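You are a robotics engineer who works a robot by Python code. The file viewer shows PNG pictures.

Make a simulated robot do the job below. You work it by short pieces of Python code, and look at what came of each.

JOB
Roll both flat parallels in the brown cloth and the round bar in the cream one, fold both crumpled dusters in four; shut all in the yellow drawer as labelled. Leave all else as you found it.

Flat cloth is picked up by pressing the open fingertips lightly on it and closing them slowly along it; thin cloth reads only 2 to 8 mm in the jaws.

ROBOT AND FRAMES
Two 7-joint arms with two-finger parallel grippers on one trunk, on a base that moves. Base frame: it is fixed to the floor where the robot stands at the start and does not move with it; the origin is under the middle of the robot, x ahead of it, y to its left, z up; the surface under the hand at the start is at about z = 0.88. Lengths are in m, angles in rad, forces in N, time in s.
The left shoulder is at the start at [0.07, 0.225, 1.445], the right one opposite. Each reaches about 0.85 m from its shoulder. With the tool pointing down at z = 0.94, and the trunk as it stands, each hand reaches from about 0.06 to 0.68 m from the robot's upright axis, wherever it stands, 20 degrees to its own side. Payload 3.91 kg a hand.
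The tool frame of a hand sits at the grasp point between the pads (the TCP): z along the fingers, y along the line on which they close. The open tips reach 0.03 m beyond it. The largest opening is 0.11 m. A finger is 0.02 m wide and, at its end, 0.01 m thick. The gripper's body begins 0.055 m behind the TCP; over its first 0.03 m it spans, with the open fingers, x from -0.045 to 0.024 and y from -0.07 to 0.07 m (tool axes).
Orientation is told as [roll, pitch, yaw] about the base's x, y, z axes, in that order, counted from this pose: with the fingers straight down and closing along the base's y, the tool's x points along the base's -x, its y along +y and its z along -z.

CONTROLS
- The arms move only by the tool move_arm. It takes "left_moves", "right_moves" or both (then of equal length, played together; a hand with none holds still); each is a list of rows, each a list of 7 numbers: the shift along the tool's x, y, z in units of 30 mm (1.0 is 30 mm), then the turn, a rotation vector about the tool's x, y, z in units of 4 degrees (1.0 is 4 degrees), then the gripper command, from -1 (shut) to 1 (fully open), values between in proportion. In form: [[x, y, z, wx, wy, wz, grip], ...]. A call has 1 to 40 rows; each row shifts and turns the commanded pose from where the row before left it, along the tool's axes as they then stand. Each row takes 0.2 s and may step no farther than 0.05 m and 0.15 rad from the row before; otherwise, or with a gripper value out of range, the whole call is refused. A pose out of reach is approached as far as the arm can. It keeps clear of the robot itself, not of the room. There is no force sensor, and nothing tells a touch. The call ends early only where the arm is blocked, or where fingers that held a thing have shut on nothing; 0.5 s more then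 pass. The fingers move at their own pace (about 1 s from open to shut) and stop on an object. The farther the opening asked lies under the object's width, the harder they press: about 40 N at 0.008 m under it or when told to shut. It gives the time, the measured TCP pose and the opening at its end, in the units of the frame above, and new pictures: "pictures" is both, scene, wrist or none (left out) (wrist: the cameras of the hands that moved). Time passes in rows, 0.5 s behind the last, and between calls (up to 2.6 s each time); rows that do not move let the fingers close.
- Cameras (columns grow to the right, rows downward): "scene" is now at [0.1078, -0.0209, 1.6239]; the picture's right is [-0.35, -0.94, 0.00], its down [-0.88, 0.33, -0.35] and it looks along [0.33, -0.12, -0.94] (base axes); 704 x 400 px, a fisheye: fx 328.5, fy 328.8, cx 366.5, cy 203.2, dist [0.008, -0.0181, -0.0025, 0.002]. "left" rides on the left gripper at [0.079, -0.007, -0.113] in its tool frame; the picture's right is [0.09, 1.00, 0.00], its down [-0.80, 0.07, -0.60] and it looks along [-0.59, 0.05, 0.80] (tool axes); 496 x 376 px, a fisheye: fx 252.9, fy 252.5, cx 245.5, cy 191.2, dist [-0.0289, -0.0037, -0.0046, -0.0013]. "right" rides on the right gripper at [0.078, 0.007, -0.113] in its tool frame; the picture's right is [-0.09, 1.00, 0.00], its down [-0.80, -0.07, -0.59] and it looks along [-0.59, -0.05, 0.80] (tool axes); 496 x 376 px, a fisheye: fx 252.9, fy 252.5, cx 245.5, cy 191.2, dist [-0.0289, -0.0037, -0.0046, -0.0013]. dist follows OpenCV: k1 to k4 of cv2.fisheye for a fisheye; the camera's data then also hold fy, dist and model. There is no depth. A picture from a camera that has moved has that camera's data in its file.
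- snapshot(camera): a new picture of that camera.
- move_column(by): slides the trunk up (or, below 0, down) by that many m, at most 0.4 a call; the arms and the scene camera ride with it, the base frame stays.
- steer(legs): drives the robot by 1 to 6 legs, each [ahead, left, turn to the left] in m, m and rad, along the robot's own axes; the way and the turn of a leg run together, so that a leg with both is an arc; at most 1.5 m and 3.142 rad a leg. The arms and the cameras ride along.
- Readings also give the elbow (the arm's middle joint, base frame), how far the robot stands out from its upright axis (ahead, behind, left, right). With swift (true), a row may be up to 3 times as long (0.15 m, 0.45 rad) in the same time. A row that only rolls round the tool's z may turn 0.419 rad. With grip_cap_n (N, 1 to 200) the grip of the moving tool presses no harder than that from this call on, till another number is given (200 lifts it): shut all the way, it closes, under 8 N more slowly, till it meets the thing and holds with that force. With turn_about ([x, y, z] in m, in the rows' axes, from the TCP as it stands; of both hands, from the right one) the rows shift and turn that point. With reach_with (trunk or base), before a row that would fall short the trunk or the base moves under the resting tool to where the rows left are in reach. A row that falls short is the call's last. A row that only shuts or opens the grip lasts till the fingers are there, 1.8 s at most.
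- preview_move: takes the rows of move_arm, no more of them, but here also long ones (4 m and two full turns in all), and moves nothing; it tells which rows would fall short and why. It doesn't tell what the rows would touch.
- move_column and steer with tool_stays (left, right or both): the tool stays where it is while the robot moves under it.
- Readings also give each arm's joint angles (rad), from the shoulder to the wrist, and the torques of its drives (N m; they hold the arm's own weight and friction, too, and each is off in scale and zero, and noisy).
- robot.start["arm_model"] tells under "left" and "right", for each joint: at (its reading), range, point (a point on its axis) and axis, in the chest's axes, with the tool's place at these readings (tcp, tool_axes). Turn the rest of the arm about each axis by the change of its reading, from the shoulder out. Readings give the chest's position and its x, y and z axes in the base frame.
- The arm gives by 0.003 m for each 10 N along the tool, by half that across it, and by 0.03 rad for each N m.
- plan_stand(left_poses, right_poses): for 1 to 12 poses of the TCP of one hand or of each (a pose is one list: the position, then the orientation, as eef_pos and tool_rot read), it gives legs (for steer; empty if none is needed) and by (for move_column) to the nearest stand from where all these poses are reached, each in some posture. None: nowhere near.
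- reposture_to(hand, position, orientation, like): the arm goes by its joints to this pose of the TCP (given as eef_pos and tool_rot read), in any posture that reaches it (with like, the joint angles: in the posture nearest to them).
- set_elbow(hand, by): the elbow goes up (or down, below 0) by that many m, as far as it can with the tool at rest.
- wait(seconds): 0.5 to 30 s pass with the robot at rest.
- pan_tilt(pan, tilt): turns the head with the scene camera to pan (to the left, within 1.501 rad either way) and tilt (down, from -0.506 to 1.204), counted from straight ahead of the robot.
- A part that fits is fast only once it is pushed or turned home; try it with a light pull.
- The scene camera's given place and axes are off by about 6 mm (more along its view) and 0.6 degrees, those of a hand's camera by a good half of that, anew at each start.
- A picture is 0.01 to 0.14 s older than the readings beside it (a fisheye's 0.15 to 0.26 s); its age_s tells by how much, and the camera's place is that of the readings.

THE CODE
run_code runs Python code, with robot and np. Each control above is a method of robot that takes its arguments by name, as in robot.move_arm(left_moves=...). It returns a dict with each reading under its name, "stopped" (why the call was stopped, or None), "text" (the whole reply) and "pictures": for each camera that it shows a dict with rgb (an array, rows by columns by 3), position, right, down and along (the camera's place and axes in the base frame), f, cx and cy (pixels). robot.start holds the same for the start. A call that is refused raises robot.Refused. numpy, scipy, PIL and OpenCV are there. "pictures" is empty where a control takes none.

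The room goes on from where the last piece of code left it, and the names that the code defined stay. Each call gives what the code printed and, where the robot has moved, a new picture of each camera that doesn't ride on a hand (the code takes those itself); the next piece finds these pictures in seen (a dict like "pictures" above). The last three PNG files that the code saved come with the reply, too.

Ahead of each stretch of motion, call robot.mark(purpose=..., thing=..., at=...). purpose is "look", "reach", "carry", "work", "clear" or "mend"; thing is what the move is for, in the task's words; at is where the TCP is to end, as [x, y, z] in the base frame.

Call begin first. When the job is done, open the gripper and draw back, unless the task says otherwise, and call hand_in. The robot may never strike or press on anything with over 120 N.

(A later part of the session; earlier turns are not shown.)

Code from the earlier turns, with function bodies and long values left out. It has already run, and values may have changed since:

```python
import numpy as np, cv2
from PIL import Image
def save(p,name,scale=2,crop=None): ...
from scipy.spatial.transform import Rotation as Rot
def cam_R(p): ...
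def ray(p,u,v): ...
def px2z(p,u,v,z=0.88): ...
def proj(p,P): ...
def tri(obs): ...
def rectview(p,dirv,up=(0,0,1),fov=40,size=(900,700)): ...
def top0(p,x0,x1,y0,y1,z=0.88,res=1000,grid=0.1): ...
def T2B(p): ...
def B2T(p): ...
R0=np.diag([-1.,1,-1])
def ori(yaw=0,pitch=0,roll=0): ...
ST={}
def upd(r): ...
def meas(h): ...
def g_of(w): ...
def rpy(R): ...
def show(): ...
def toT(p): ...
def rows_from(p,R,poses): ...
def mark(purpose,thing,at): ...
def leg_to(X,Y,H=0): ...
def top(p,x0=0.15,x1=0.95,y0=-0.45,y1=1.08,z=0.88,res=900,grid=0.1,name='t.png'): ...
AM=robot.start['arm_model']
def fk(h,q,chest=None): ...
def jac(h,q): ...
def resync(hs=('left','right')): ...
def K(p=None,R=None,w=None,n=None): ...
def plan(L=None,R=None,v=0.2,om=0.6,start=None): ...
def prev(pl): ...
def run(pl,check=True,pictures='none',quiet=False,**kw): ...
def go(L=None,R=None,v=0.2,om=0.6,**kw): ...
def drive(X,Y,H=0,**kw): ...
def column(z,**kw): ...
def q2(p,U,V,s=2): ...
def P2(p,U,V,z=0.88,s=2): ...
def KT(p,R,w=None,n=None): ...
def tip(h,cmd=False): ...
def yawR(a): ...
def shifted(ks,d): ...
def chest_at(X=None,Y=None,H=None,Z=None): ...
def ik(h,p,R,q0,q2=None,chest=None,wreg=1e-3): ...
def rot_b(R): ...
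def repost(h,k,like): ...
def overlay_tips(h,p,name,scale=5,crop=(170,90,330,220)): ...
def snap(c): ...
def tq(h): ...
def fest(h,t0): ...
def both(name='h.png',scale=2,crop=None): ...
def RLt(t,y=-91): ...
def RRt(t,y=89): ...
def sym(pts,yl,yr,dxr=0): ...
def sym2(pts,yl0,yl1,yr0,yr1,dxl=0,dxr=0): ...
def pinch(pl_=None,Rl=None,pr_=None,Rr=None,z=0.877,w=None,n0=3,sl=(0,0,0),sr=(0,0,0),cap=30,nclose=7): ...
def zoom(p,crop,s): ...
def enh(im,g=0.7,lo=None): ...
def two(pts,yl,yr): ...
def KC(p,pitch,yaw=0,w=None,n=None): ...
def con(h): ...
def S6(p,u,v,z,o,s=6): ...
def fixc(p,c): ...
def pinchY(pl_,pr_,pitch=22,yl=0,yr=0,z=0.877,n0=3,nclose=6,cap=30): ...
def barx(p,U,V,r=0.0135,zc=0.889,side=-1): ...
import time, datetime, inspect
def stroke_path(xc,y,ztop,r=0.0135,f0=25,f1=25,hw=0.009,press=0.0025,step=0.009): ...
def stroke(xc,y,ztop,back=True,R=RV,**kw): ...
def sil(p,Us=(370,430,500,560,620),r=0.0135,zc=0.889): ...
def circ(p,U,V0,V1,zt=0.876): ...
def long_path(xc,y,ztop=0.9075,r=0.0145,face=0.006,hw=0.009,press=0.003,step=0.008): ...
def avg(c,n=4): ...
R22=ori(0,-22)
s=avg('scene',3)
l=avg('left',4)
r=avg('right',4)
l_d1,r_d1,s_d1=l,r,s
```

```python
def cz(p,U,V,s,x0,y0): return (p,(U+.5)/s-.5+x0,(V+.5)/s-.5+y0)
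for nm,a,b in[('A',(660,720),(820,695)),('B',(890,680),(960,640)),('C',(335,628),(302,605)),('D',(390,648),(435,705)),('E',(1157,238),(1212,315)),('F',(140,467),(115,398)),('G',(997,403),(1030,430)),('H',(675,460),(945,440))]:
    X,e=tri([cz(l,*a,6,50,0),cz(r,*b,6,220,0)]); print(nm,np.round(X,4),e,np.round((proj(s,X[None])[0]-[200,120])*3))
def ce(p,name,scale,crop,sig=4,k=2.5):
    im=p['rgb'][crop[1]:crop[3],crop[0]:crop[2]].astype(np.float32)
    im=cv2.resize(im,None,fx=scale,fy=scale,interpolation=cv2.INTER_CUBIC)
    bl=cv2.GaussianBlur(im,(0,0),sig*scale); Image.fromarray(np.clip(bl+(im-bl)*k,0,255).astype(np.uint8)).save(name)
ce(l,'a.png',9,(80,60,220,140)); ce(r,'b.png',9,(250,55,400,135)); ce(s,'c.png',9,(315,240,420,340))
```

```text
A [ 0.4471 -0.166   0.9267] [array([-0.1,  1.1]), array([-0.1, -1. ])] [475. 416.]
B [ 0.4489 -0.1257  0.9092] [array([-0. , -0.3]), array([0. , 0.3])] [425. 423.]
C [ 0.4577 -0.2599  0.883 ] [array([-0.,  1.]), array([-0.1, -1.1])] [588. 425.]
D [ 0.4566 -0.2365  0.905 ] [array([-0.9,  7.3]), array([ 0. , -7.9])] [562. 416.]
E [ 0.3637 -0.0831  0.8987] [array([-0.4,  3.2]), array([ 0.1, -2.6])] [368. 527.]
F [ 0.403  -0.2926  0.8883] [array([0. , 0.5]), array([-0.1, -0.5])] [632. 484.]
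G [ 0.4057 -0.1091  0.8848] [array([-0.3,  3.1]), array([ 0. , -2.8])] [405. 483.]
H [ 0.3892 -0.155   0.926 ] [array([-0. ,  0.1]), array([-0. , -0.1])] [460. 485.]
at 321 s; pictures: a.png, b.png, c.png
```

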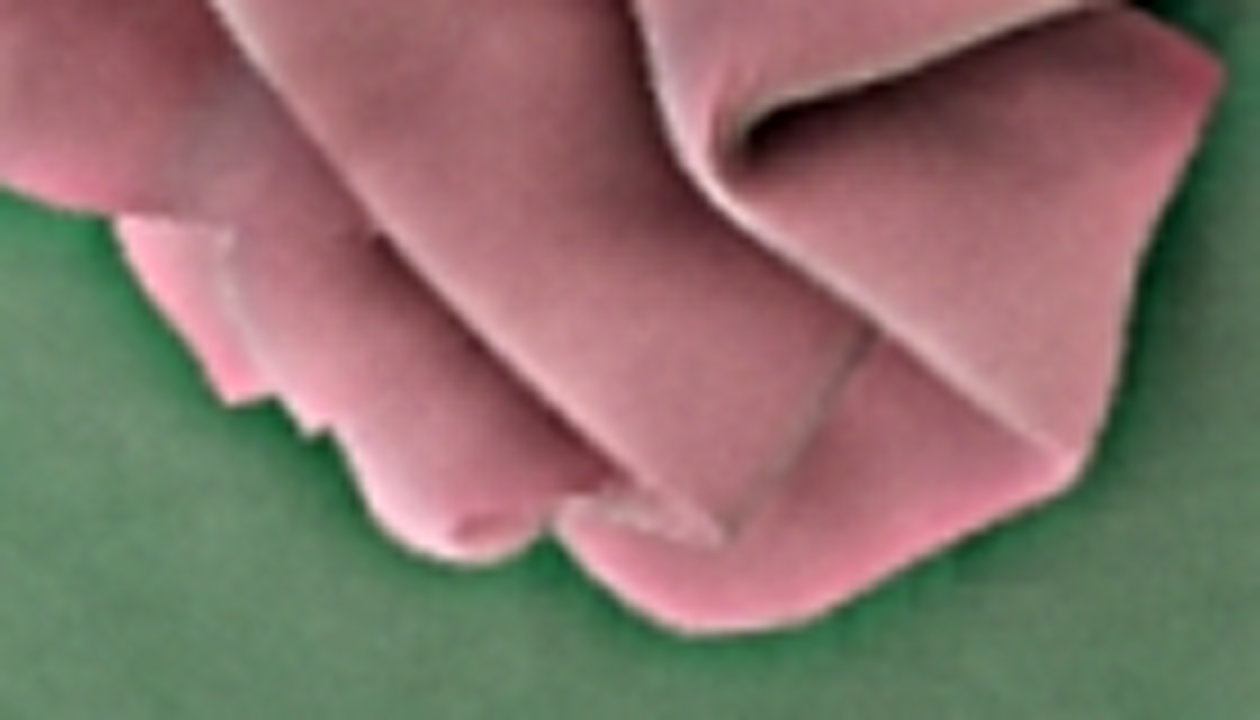

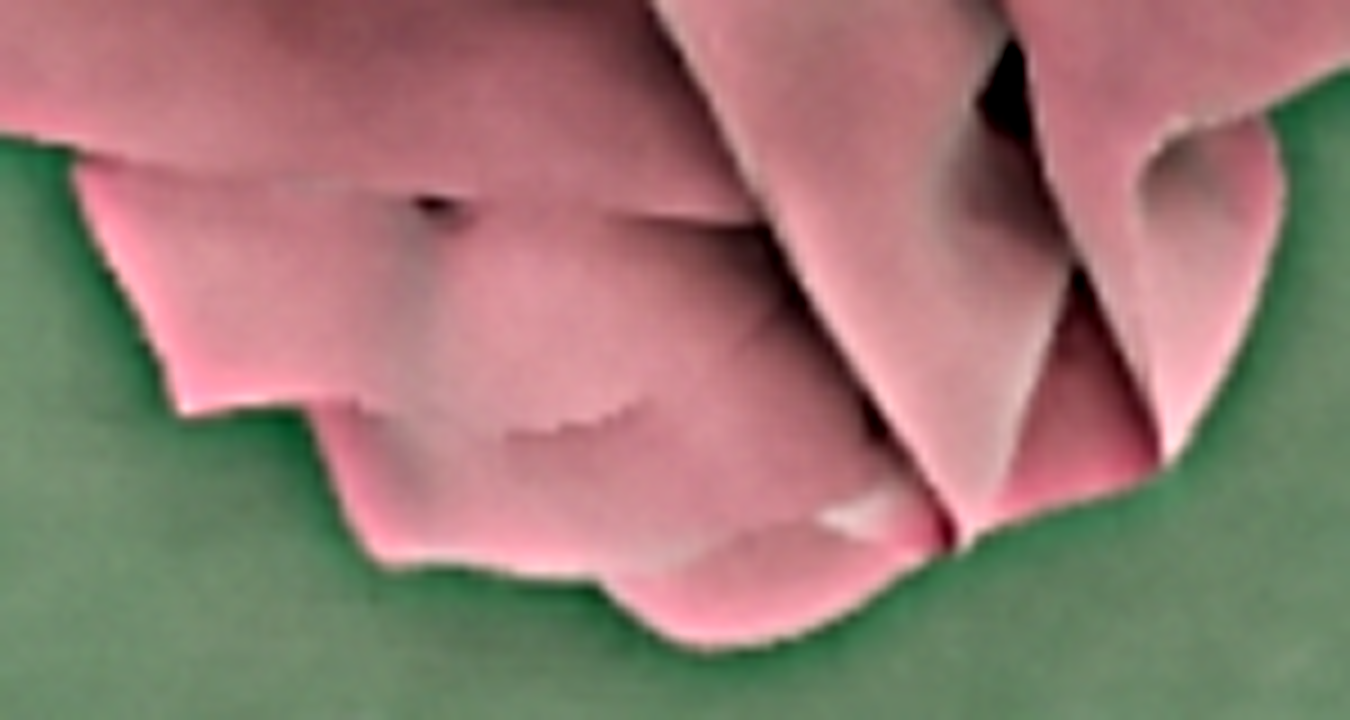

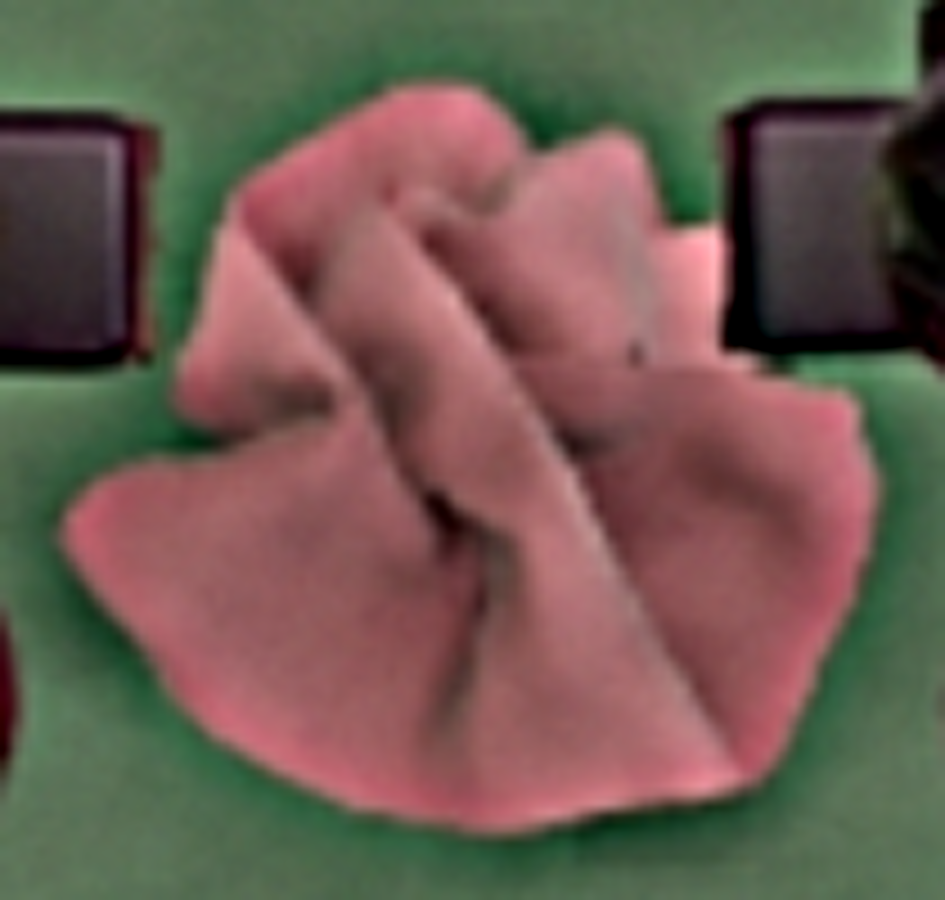

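```python
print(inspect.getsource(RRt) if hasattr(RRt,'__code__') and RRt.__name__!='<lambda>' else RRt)
for z in (0.879,0.883):
    print(z,[np.round(px2z(*cz(r,U,V,9,250,55),z),4) for U,V in[(185,412),(75,165),(320,400),(385,568)]])
    print(z,[np.round(px2z(*cz(l,U,V,9,80,60),z),4) for U,V in[(228,403),(113,218),(275,397),(310,433)]])
pl=plan(None,[KT([0.438,-0.26,0.945],ori(95,0),0.032)],om=0.72); print(len(pl['right']),prev(pl))
```

```text
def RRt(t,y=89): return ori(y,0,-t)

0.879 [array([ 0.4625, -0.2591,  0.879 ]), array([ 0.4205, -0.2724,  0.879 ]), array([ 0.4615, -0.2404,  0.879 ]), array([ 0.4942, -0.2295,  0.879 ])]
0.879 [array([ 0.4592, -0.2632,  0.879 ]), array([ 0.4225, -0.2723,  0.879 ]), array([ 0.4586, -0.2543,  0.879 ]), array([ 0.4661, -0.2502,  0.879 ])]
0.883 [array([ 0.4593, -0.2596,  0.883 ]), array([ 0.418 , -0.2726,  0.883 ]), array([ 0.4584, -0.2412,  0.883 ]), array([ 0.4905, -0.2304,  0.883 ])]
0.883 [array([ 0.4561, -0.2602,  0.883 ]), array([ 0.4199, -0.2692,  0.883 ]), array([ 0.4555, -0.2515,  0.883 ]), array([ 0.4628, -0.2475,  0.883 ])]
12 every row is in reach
at 321 s; pictures: scene
```

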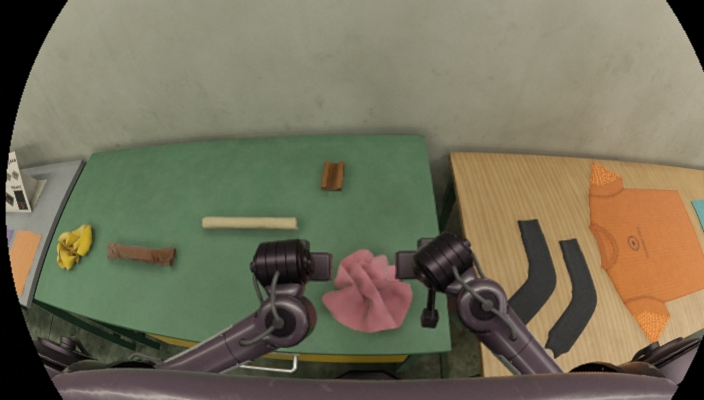

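```python
RC=ori(102,0)
mark('reach','pink duster, free corner',[0.44,-0.257,0.907])
go(None,[KT([0.440,-0.258,0.935],RC,0.032)],om=0.72); resync(['right']); show()
l,r=both('d2.png'); save(r,'b.png',5,(130,40,370,220))
```

```text
right err mm [-0.4 -0.9 -0.3] rot 0.28 w 0.032 tq [7.6, -3.48, -0.75, 10.56, 0.1, 0.1, -0.04]
left [ 0.3788 -0.0749  1.0501] rpy [ -0.  -21.9   0.1] w 0.0504 q [0.044, 0.483, -0.972, 2.138, 1.154, -1.536, -0.103] elb [0.09 0.16 1.17]
right [ 0.4396 -0.2589  0.9647] rpy [  0.2   0.  102.2] w 0.032 q [0.087, -0.089, -0.204, 1.539, -0.768, -1.669, -0.808] elb [ 0.11 -0.38  1.15]
t 323.6 robot [-0.002 -0.186] -0.006 chest z 1.4439 stopped None
at 324 s; pictures: scene, d2.png, b.png
```

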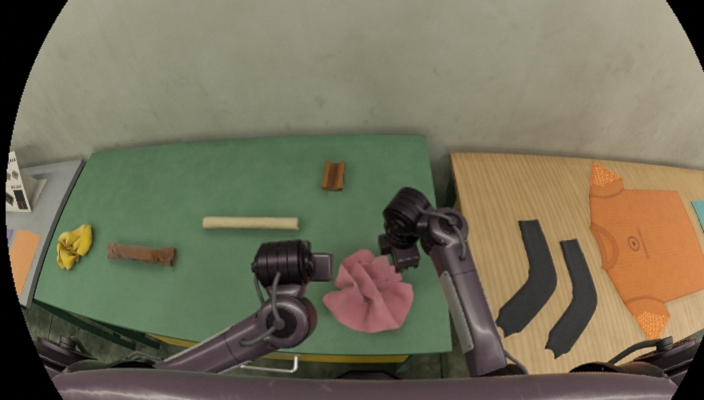

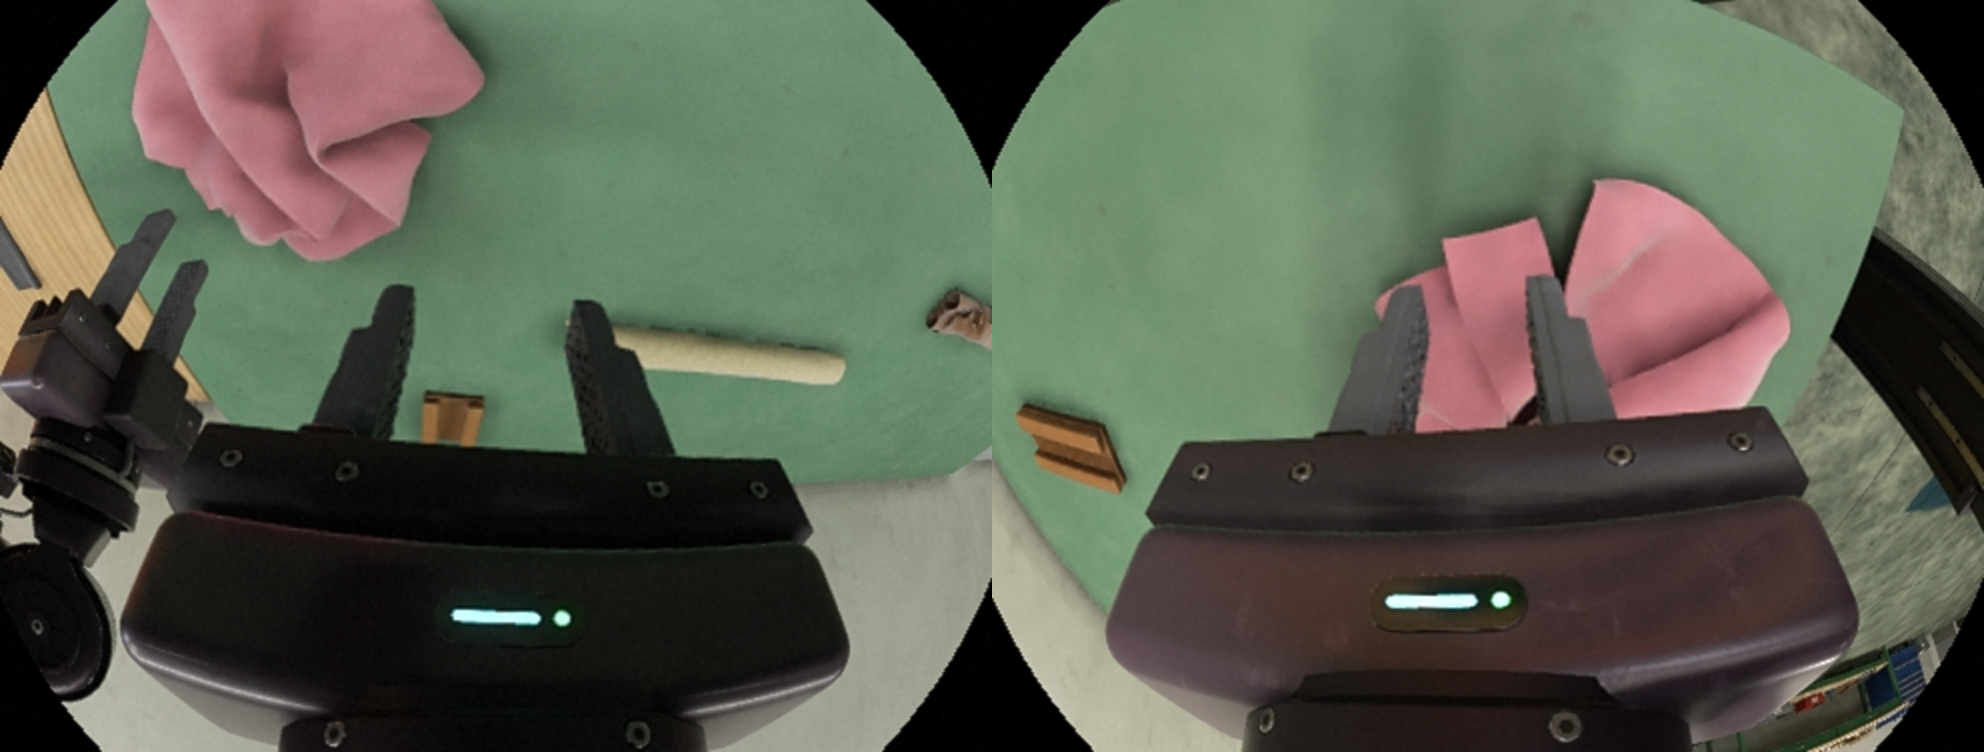

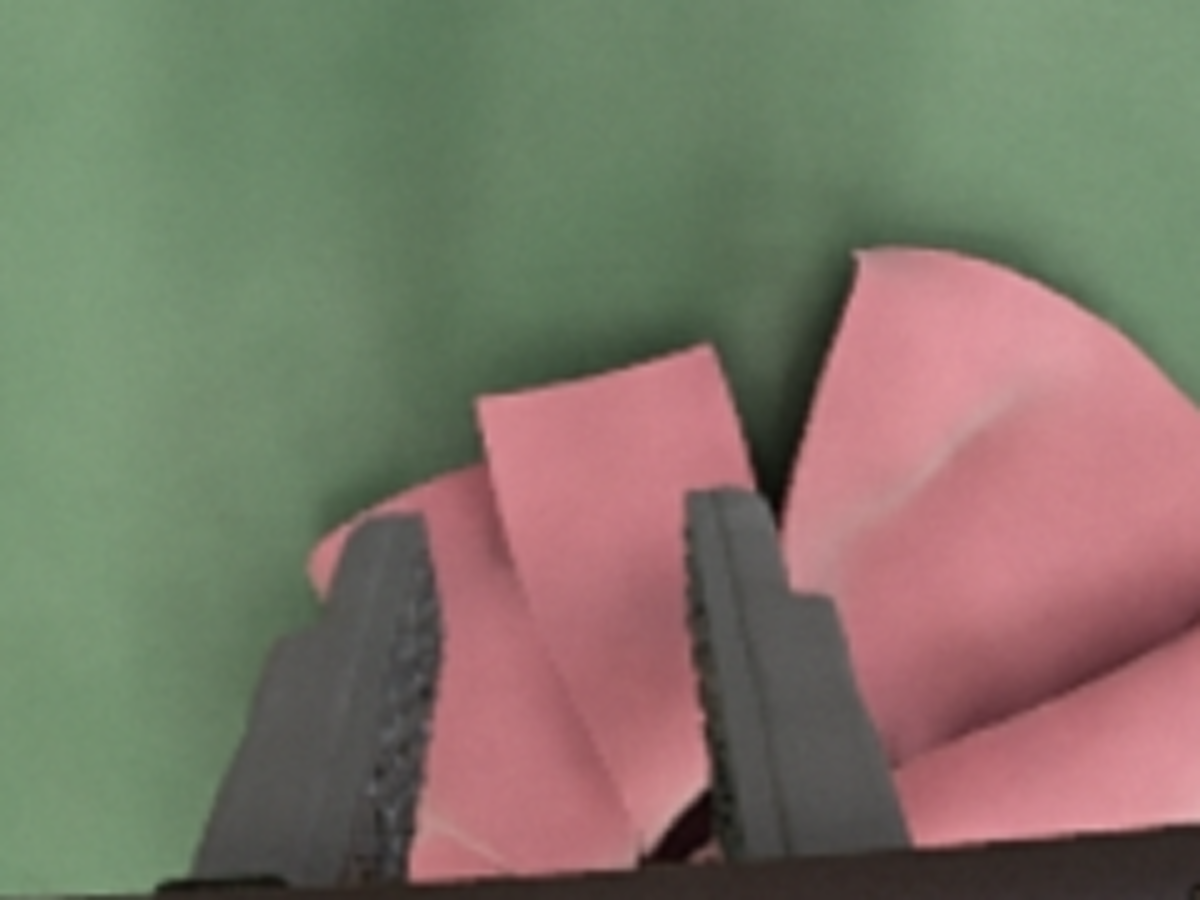

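```python
r_d2=r
X,e=tri([cz(l_d1,228,403,9,80,60),cz(r_d1,185,412,9,250,55),cz(r,478,398,5,130,40)]); print('C',np.round(X,4),e)
X,e=tri([cz(r_d1,185,412,9,250,55),cz(r,478,398,5,130,40)]); print('C',np.round(X,4),e)
X,e=tri([cz(r_d1,75,165,9,250,55),cz(r,710,345,5,130,40)]); print('C2',np.round(X,4),e)
X,e=tri([cz(l_d1,140,467,6,50,0),cz(r_d1,115,398,6,220,0),cz(r,857,252,5,130,40)]); print('F',np.round(X,4),e)
X,e=tri([cz(r_d1,385,568,9,250,55),cz(r,308,560,5,130,40)]); print('D',np.round(X,4),e)
for U,V in[(490,465),(520,570),(640,850),(760,495)]: print([np.round(px2z(*cz(r,U,V,5,130,40),z),4) for z in(0.882,0.89,0.90)])
ce(r,'b.png',8,(180,80,330,220))
```

```text
C [ 0.4551 -0.2602  0.885 ] [array([-0.8,  0.4]), array([-0.4, -1.6]), array([-2.1,  1.5])]
C [ 0.4539 -0.2616  0.8886] [array([-1.2, -0.5]), array([-0.8,  1.7])]
C2 [ 0.4177 -0.2736  0.8825] [array([-1. , -0.3]), array([-0.6,  1.2])]
F [ 0.4011 -0.2935  0.8896] [array([-1.4, -0. ]), array([-1.1, -1.4]), array([-3.5,  2.4])]
D [ 0.479  -0.2336  0.8949] [array([-0.4, -0.2]), array([-0.3,  0.6])]
[array([ 0.4504, -0.2486,  0.882 ]), array([ 0.4504, -0.2522,  0.89  ]), array([ 0.4503, -0.2567,  0.9   ])]
[array([ 0.4432, -0.229 ,  0.882 ]), array([ 0.4435, -0.2334,  0.89  ]), array([ 0.4438, -0.2389,  0.9   ])]
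[array([ 0.4119, -0.1667,  0.882 ]), array([ 0.4134, -0.1736,  0.89  ]), array([ 0.4154, -0.1823,  0.9   ])]
[array([ 0.404 , -0.2489,  0.882 ]), array([ 0.4059, -0.2525,  0.89  ]), array([ 0.4083, -0.257 ,  0.9   ])]
at 324 s; pictures: b.png
```

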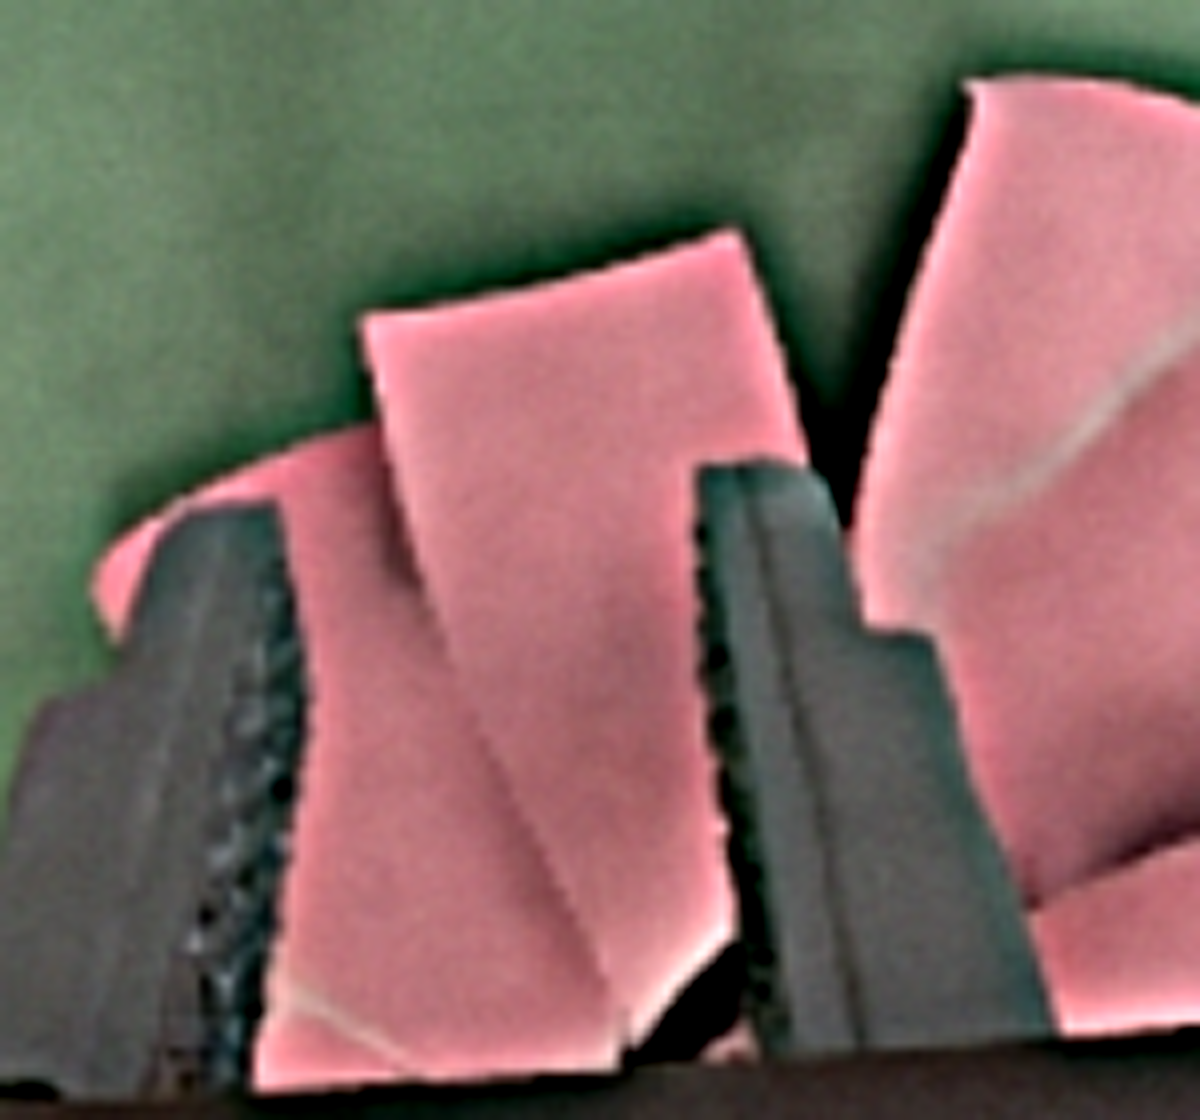

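```python
def aim(az,tilt,spin): return Rot.from_euler('z',az,degrees=True).as_matrix()@Rot.from_euler('y',-tilt,degrees=True).as_matrix()@Rot.from_euler('z',spin,degrees=True).as_matrix()@R0
print(np.abs(aim(0,30,89)-RRt(30)).max())
RC=ori(106,0)
mark('reach','pink duster, free corner',[0.441,-0.263,0.907])
pinch(None,None,[0.441,-0.263],RC,z=0.8775,w=0.036,n0=2,nclose=6); show()
l,r=both('d3.png')
```

```text
0.00872620321864176
right err mm [-0.2 -1.6  4.4] rot 0.35 w 0.0018 tq [7.21, -2.86, 0.12, 7.58, 0.39, 1.14, -0.01]
left [ 0.3778 -0.0757  1.0507] rpy [  0.1 -22.    0.1] w 0.0504 q [0.044, 0.478, -0.967, 2.133, 1.154, -1.538, -0.106] elb [0.09 0.16 1.17]
right [ 0.4408 -0.2646  0.9119] rpy [  0.2   0.1 105.8] w 0.0018 q [0.147, 0.021, -0.314, 1.367, -0.74, -1.477, -0.803] elb [ 0.13 -0.41  1.15]
t 327.4 robot [-0.002 -0.186] -0.006 chest z 1.4439 stopped None
at 327 s; pictures: scene, d3.png
```

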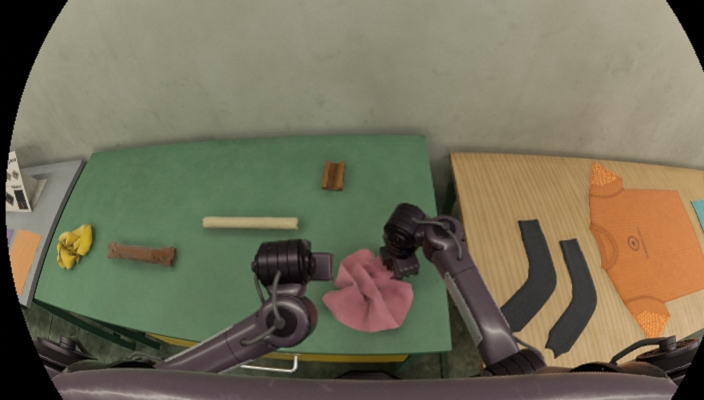

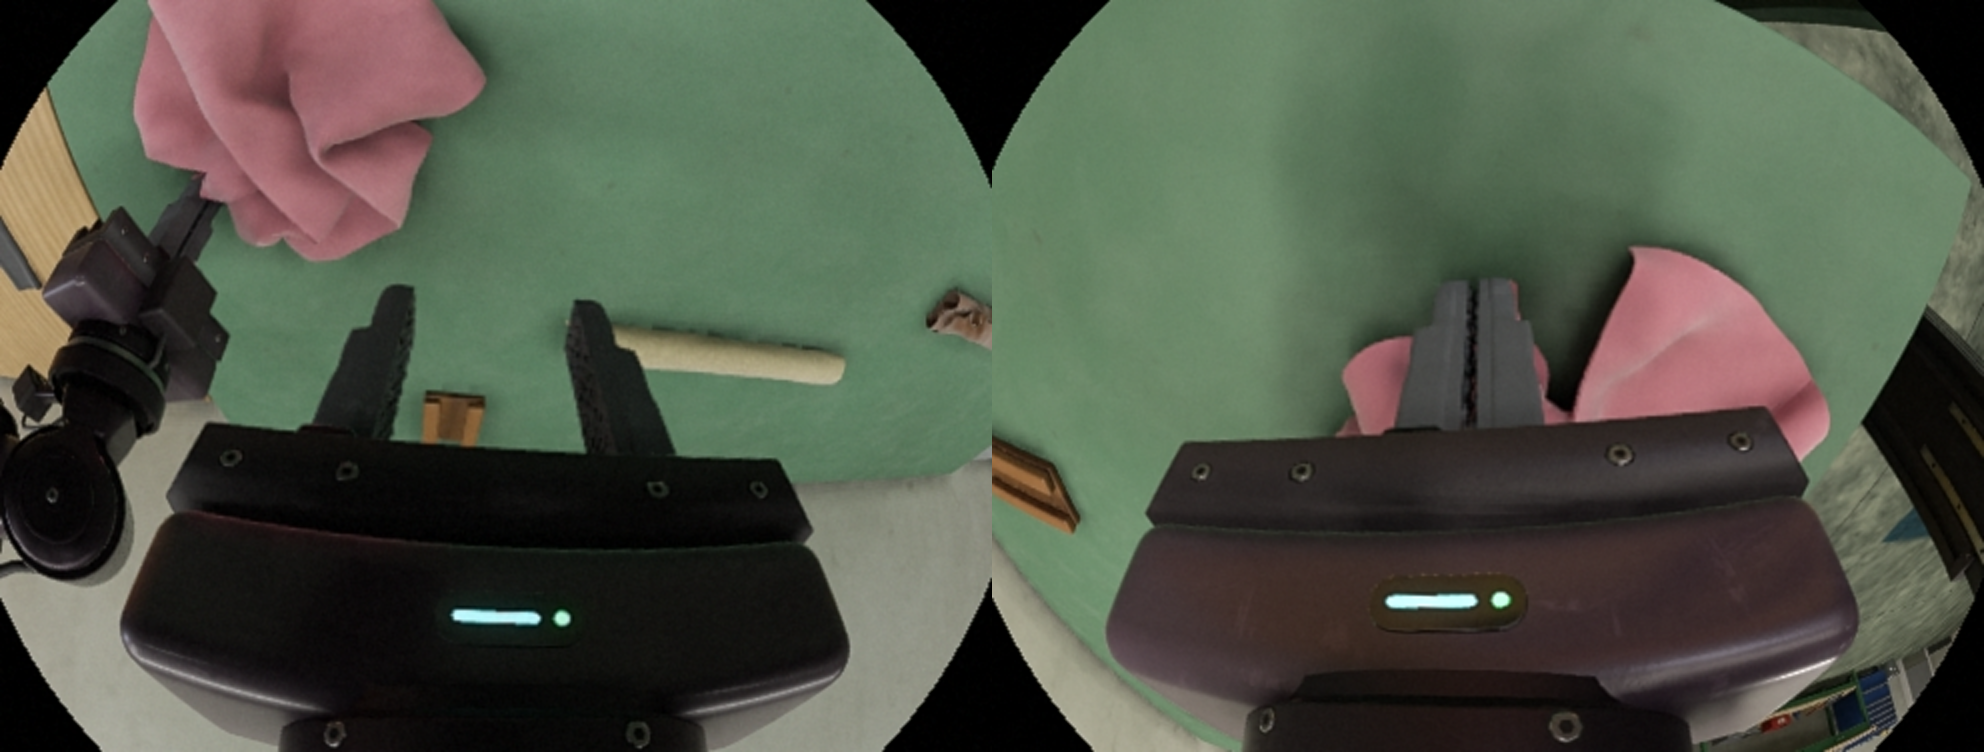

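```python
print(AM['left']['range'],AM['right']['range'])
def path_q(h,pl,q0=None,chest=None):
    q=np.array(ST[h+'_joint angles'] if q0 is None else q0); 
    for p,R,g in pl[h]: q,e=ik(h,p,R,q,chest=chest,wreg=0.02)
    return np.round(q,2),round(e,3)
print([k for k in ST])
for az,t,p in[(45,85,[0.47,-0.22,1.36]),(30,85,[0.50,-0.22,1.36]),(60,85,[0.45,-0.2,1.36]),(45,90,[0.47,-0.22,1.44]),(45,70,[0.47,-0.22,1.36])]:
    pl=plan(None,[KT([0.45,-0.25,0.98],aim(15,15,90)),KT(p,aim(az,t,90))]); print(az,t,p,len(pl['right']),prev(pl))
for az,t,p in[(-45,80,[0.40,-0.10,1.03]),(-45,90,[0.43,-0.18,1.03]),(-80,90,[0.45,-0.18,1.03]),(-10,90,[0.45,-0.16,1.03]),(-45,70,[0.43,-0.18,1.0]),(-60,80,[0.43,-0.25,1.0])]:
    pl=plan([KT(p,aim(az,t,0))],None); print(az,t,p,len(pl['left']),prev(pl))
```

```text
[[-1.15192, 2.96706], [-0.40143, 2.56563], [-2.56563, 2.56563], [0.03491, 2.51327], [-1.46608, 1.46608], [-2.00713, 2.00713], [-3.00197, 3.00197]] [[-1.15192, 2.96706], [-0.40143, 2.56563], [-2.56563, 2.56563], [0.03491, 2.51327], [-1.46608, 1.46608], [-2.00713, 2.00713], [-3.00197, 3.00197]]
['stopped', 't', 'left_eef_pos', 'left_tool_rot', 'left_width', 'left_joint angles', 'left_joint torques', 'left_elbow', 'right_eef_pos', 'right_tool_rot', 'right_width', 'right_joint angles', 'right_joint torques', 'right_elbow', 'trunk travel left (down, up)', 'robot x, y, heading', 'stands out', 'chest position', 'chest axes', 'head pan, tilt', 'right hand out of reach, approached as far as the arm can', "left joints allow a turn about the tool's z of", "right joints allow a turn about the tool's z of", 'left hand out of reach, approached as far as the arm can', 'stopped in row 6 (left hand)', 'stopped in row 9 (right hand)']
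45 85 [0.47, -0.22, 1.36] 14 every row is in reach
30 85 [0.5, -0.22, 1.36] 14 every row is in reach
60 85 [0.45, -0.2, 1.36] 15 every row is in reach
45 90 [0.47, -0.22, 1.44] 15 every row is in reach
45 70 [0.47, -0.22, 1.36] 13 every row is in reach
-45 80 [0.4, -0.1, 1.03] 11 every row is in reach
-45 90 [0.43, -0.18, 1.03] 12 every row is in reach
-80 90 [0.45, -0.18, 1.03] 15 every row is in reach
-10 90 [0.45, -0.16, 1.03] 11 every row is in reach
-45 70 [0.43, -0.18, 1.0] 10 every row is in reach
-60 80 [0.43, -0.25, 1.0] 12 every row is in reach
at 327 s; pictures: scene
```

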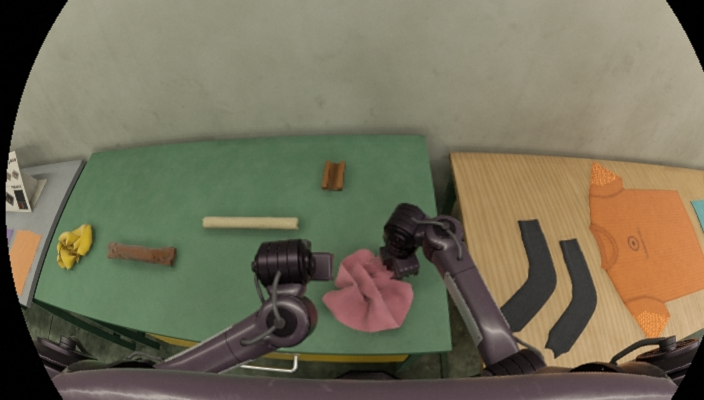

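```python
mark('work','hang the pink duster out by its corner',[0.45,-0.24,1.36])
go([K([0.375,-0.04,1.05],aim(-10,35,0)),KT([0.36,-0.01,1.03],aim(-50,75,0))],
   [KT([0.445,-0.25,0.97],aim(15,15,90),n=4),KT([0.46,-0.22,1.36],aim(50,85,90))]); show()
l,r=both('d4.png'); s=avg('scene',2); save(s,'s_d4.png',3,(200,60,560,360))
```

```text
left err mm [ 0.1 -1.  -0.3] rot 0.23 w 0.0504 tq [0.81, 3.13, 1.57, 6.71, -0.08, 1.05, 0.02]
right err mm [-1.7 -0.9 -0. ] rot 0.32 w 0.0018 tq [5.96, 1.47, 1.9, 6.75, 1.48, 0.62, -0.18]
left [0.3415 0.0112 1.0375] rpy [ -0.4 -75.1 -49.4] w 0.0504 q [-0.607, 0.201, 0.414, 1.871, -1.154, 0.182, -0.03] elb [-0.08  0.11  1.19]
right [ 0.4391 -0.2438  1.3626] rpy [-85.2  -0.  139.7] w 0.0018 q [0.038, 0.211, 0.129, 2.457, -1.147, -0.387, -0.623] elb [ 0.1  -0.48  1.15]
t 332.3 robot [-0.002 -0.186] -0.006 chest z 1.4441 stopped None
at 334 s; pictures: scene, d4.png, s_d4.png
```

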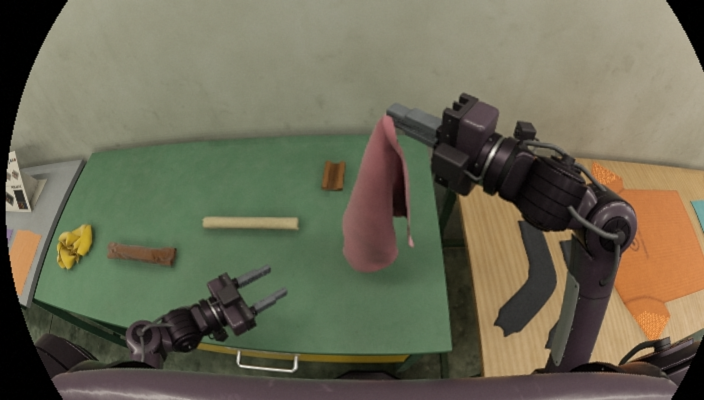

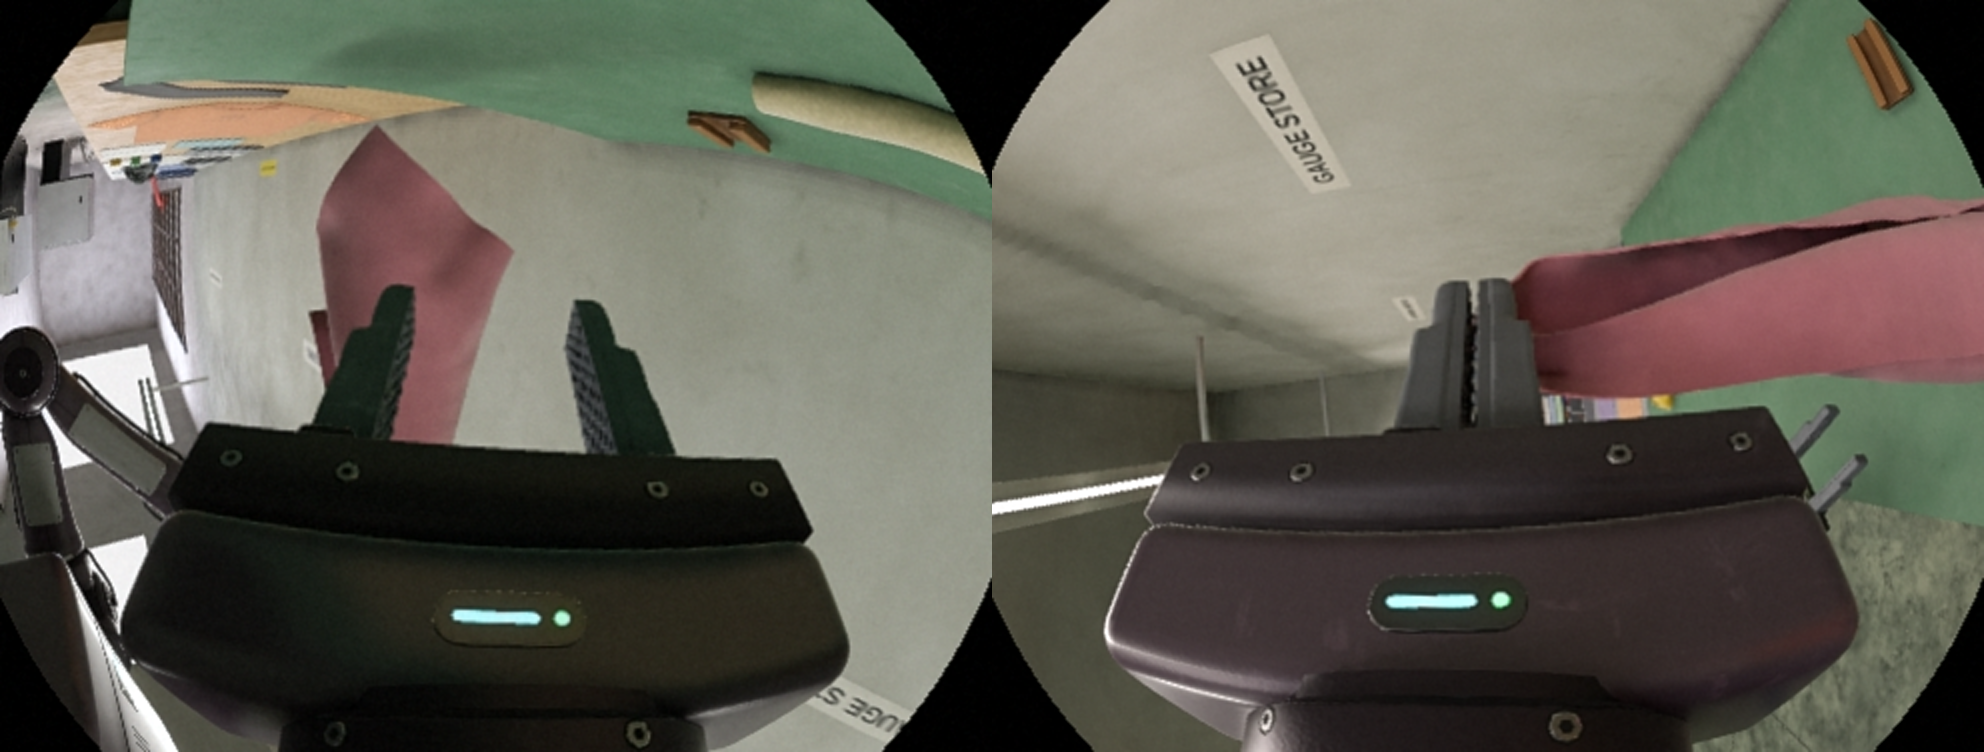

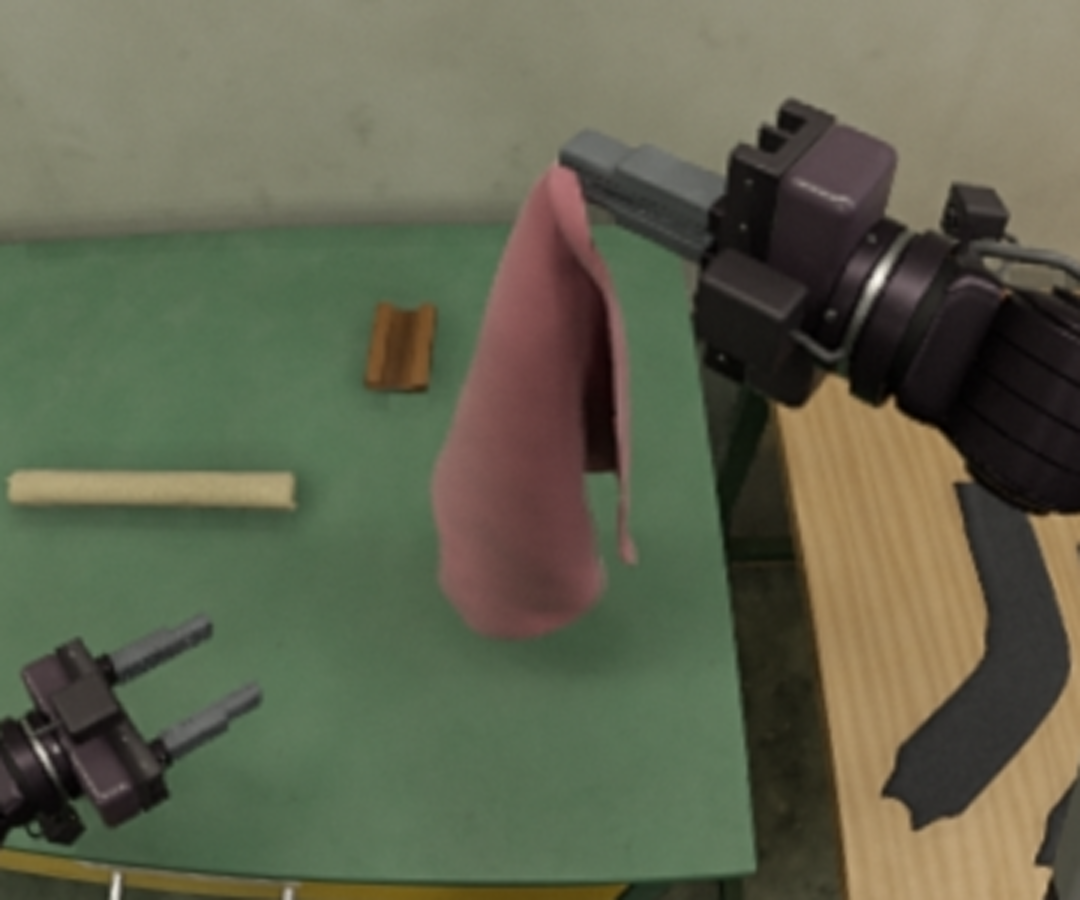

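```python
l=avg('left',3); r=avg('right',3); s=avg('scene',3)
ce(l,'a.png',5,(120,40,290,240),k=1.8); ce(s,'c.png',7,(325,95,445,285),k=1.8); ce(r,'b.png',4,(230,70,496,230),k=1.8)
print(ST['t'])
```

```text
332.3
at 337 s; pictures: a.png, c.png, b.png
```

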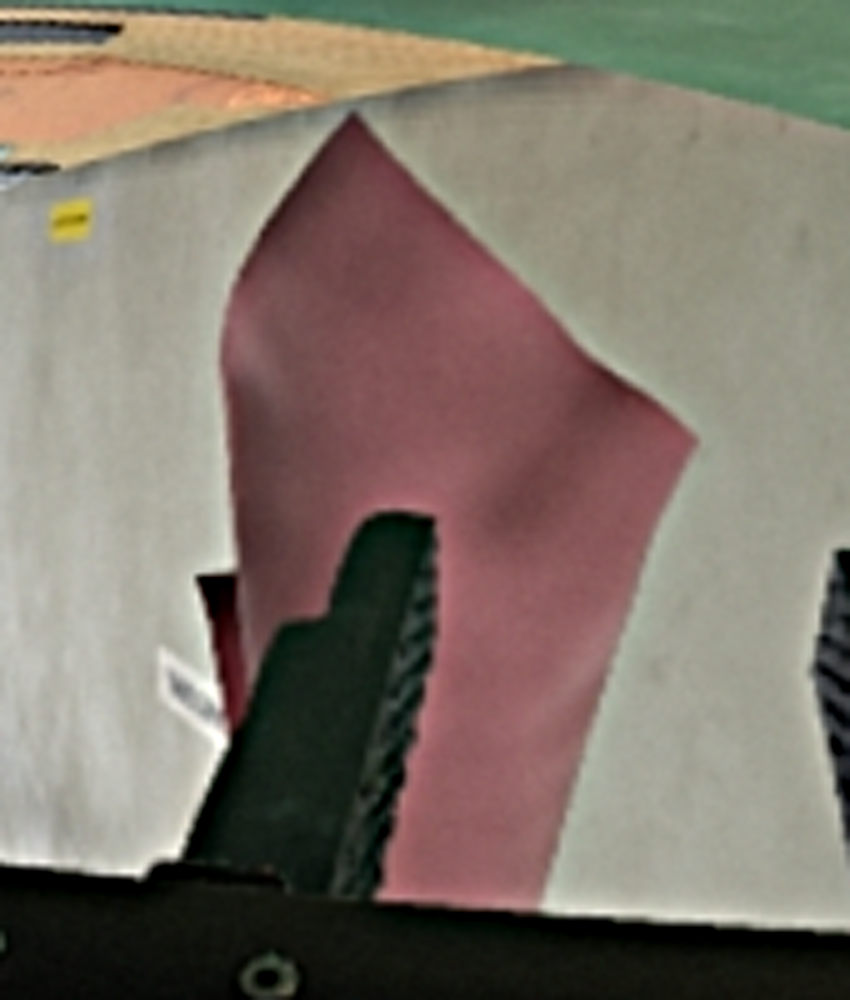

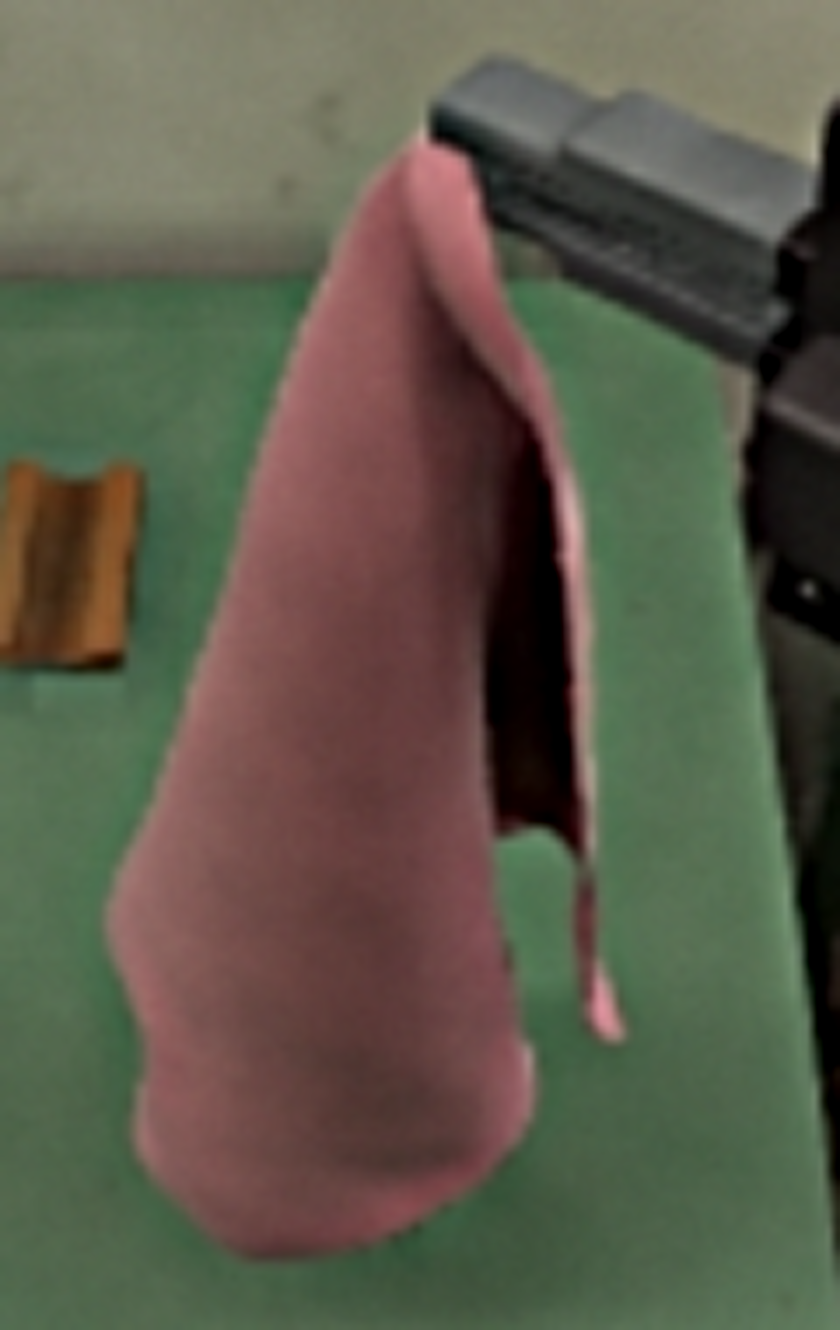

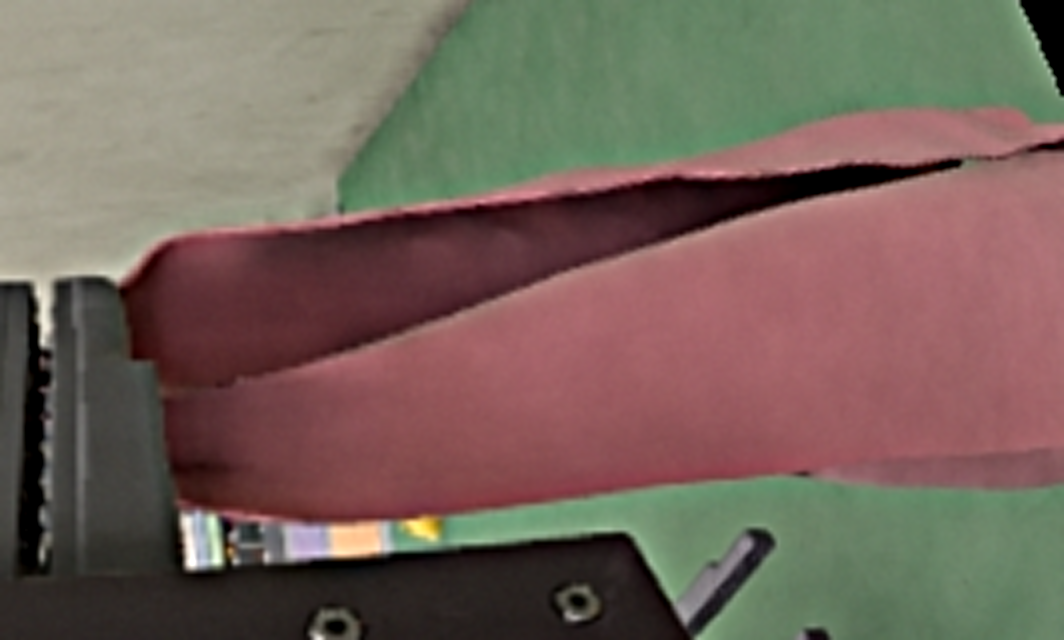

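```python
def epi(pa,ua,pb,zs):
    o=np.array(pa['position']); d=ray(*ua); return [(np.round(o+d*(z-o[2])/d[2],3)) for z in zs]
A=cz(l,197,577,5,120,40); B=cz(s,615,1038,7,325,95)
print(tri([A,B])); print(tri([cz(l,697,440,5,120,40),cz(s,108,915,7,325,95)]))
for nm,uv in[('low',(353,112)),('b',(697,440)),('c',(197,577)),('d',(225,340))]:
    o=np.array(l['position']); d=ray(*cz(l,*uv,5,120,40))
    print(nm,[(np.round(o+d*t,3).tolist(),np.round((proj(s,(o+d*t)[None])[0]-[325,95])*7).tolist()) for t in(0.28,0.31,0.34,0.37,0.40)])
print(tip('right'))
```

```text
(array([ 0.40831939, -0.27303392,  1.08680059]), [array([-0.9, -0.3]), array([-0.4, -0.8])])
(array([ 0.48377359, -0.12816578,  1.02505545]), [array([-1.7, -1. ]), array([-0.8, -0.9])])
low [([0.385, -0.139, 0.952], [138.0, 1289.0]), ([0.4, -0.165, 0.948], [221.0, 1252.0]), ([0.414, -0.191, 0.944], [302.0, 1216.0]), ([0.428, -0.217, 0.94], [381.0, 1180.0]), ([0.442, -0.243, 0.936], [458.0, 1145.0])]
b [([0.45, -0.091, 1.021], [-24.0, 1009.0]), ([0.471, -0.112, 1.024], [46.0, 943.0]), ([0.492, -0.133, 1.027], [116.0, 878.0]), ([0.513, -0.154, 1.03], [185.0, 815.0]), ([0.535, -0.175, 1.034], [252.0, 753.0])]
c [([0.357, -0.147, 1.055], [143.0, 1253.0]), ([0.368, -0.174, 1.062], [242.0, 1205.0]), ([0.38, -0.201, 1.069], [342.0, 1157.0]), ([0.391, -0.227, 1.076], [442.0, 1107.0]), ([0.402, -0.254, 1.083], [541.0, 1058.0])]
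d [([0.365, -0.151, 1.004], [169.0, 1294.0]), ([0.377, -0.179, 1.005], [263.0, 1254.0]), ([0.389, -0.206, 1.006], [356.0, 1214.0]), ([0.401, -0.234, 1.008], [448.0, 1174.0]), ([0.413, -0.261, 1.009], [538.0, 1134.0])]
[ 0.45842671 -0.22096206  1.36008905]
at 337 s; pictures: none, as the robot has not moved
```

```python
mark('reach','pink duster, second corner',[0.42,-0.19,1.10])
go([KT([0.365,-0.157,1.108],aim(-30,80,0),0.045)],[KT([0.50,-0.17,1.36],aim(25,85,90))],v=0.13,om=0.4); show()
for i in range(4): snap('left')
l=avg('left',2); r=avg('right',1); s=avg('scene',2)
ce(l,'a.png',4,(120,20,380,240),k=1.8); ce(s,'c.png',5,(270,80,450,310),k=1.8)
```

```text
left err mm [ 0.8 -1.1 -0.5] rot 0.3 w 0.0445 tq [-0.48, 0.09, -1.05, 8.43, -0.19, 0.96, 0.1]
right err mm [-1.9 -1.2 -0. ] rot 0.46 w 0.0018 tq [5.9, -3.61, 1.6, 8.72, -0.26, 0.92, -0.07]
left [ 0.3403 -0.1433  1.1127] rpy [ -0.5 -80.2 -29.7] w 0.0445 q [-0.771, 0.407, -0.469, 2.236, 0.093, 0.019, -0.045] elb [-0.11  0.15  1.23]
right [ 0.471  -0.1839  1.3626] rpy [-85.3  -0.3 114.8] w 0.0018 q [0.037, 0.148, -0.719, 2.405, 0.414, -0.843, -1.719] elb [ 0.1  -0.44  1.15]
t 340.4 robot [-0.002 -0.186] -0.006 chest z 1.4439 stopped None
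at 343 s; pictures: scene, a.png, c.png
```

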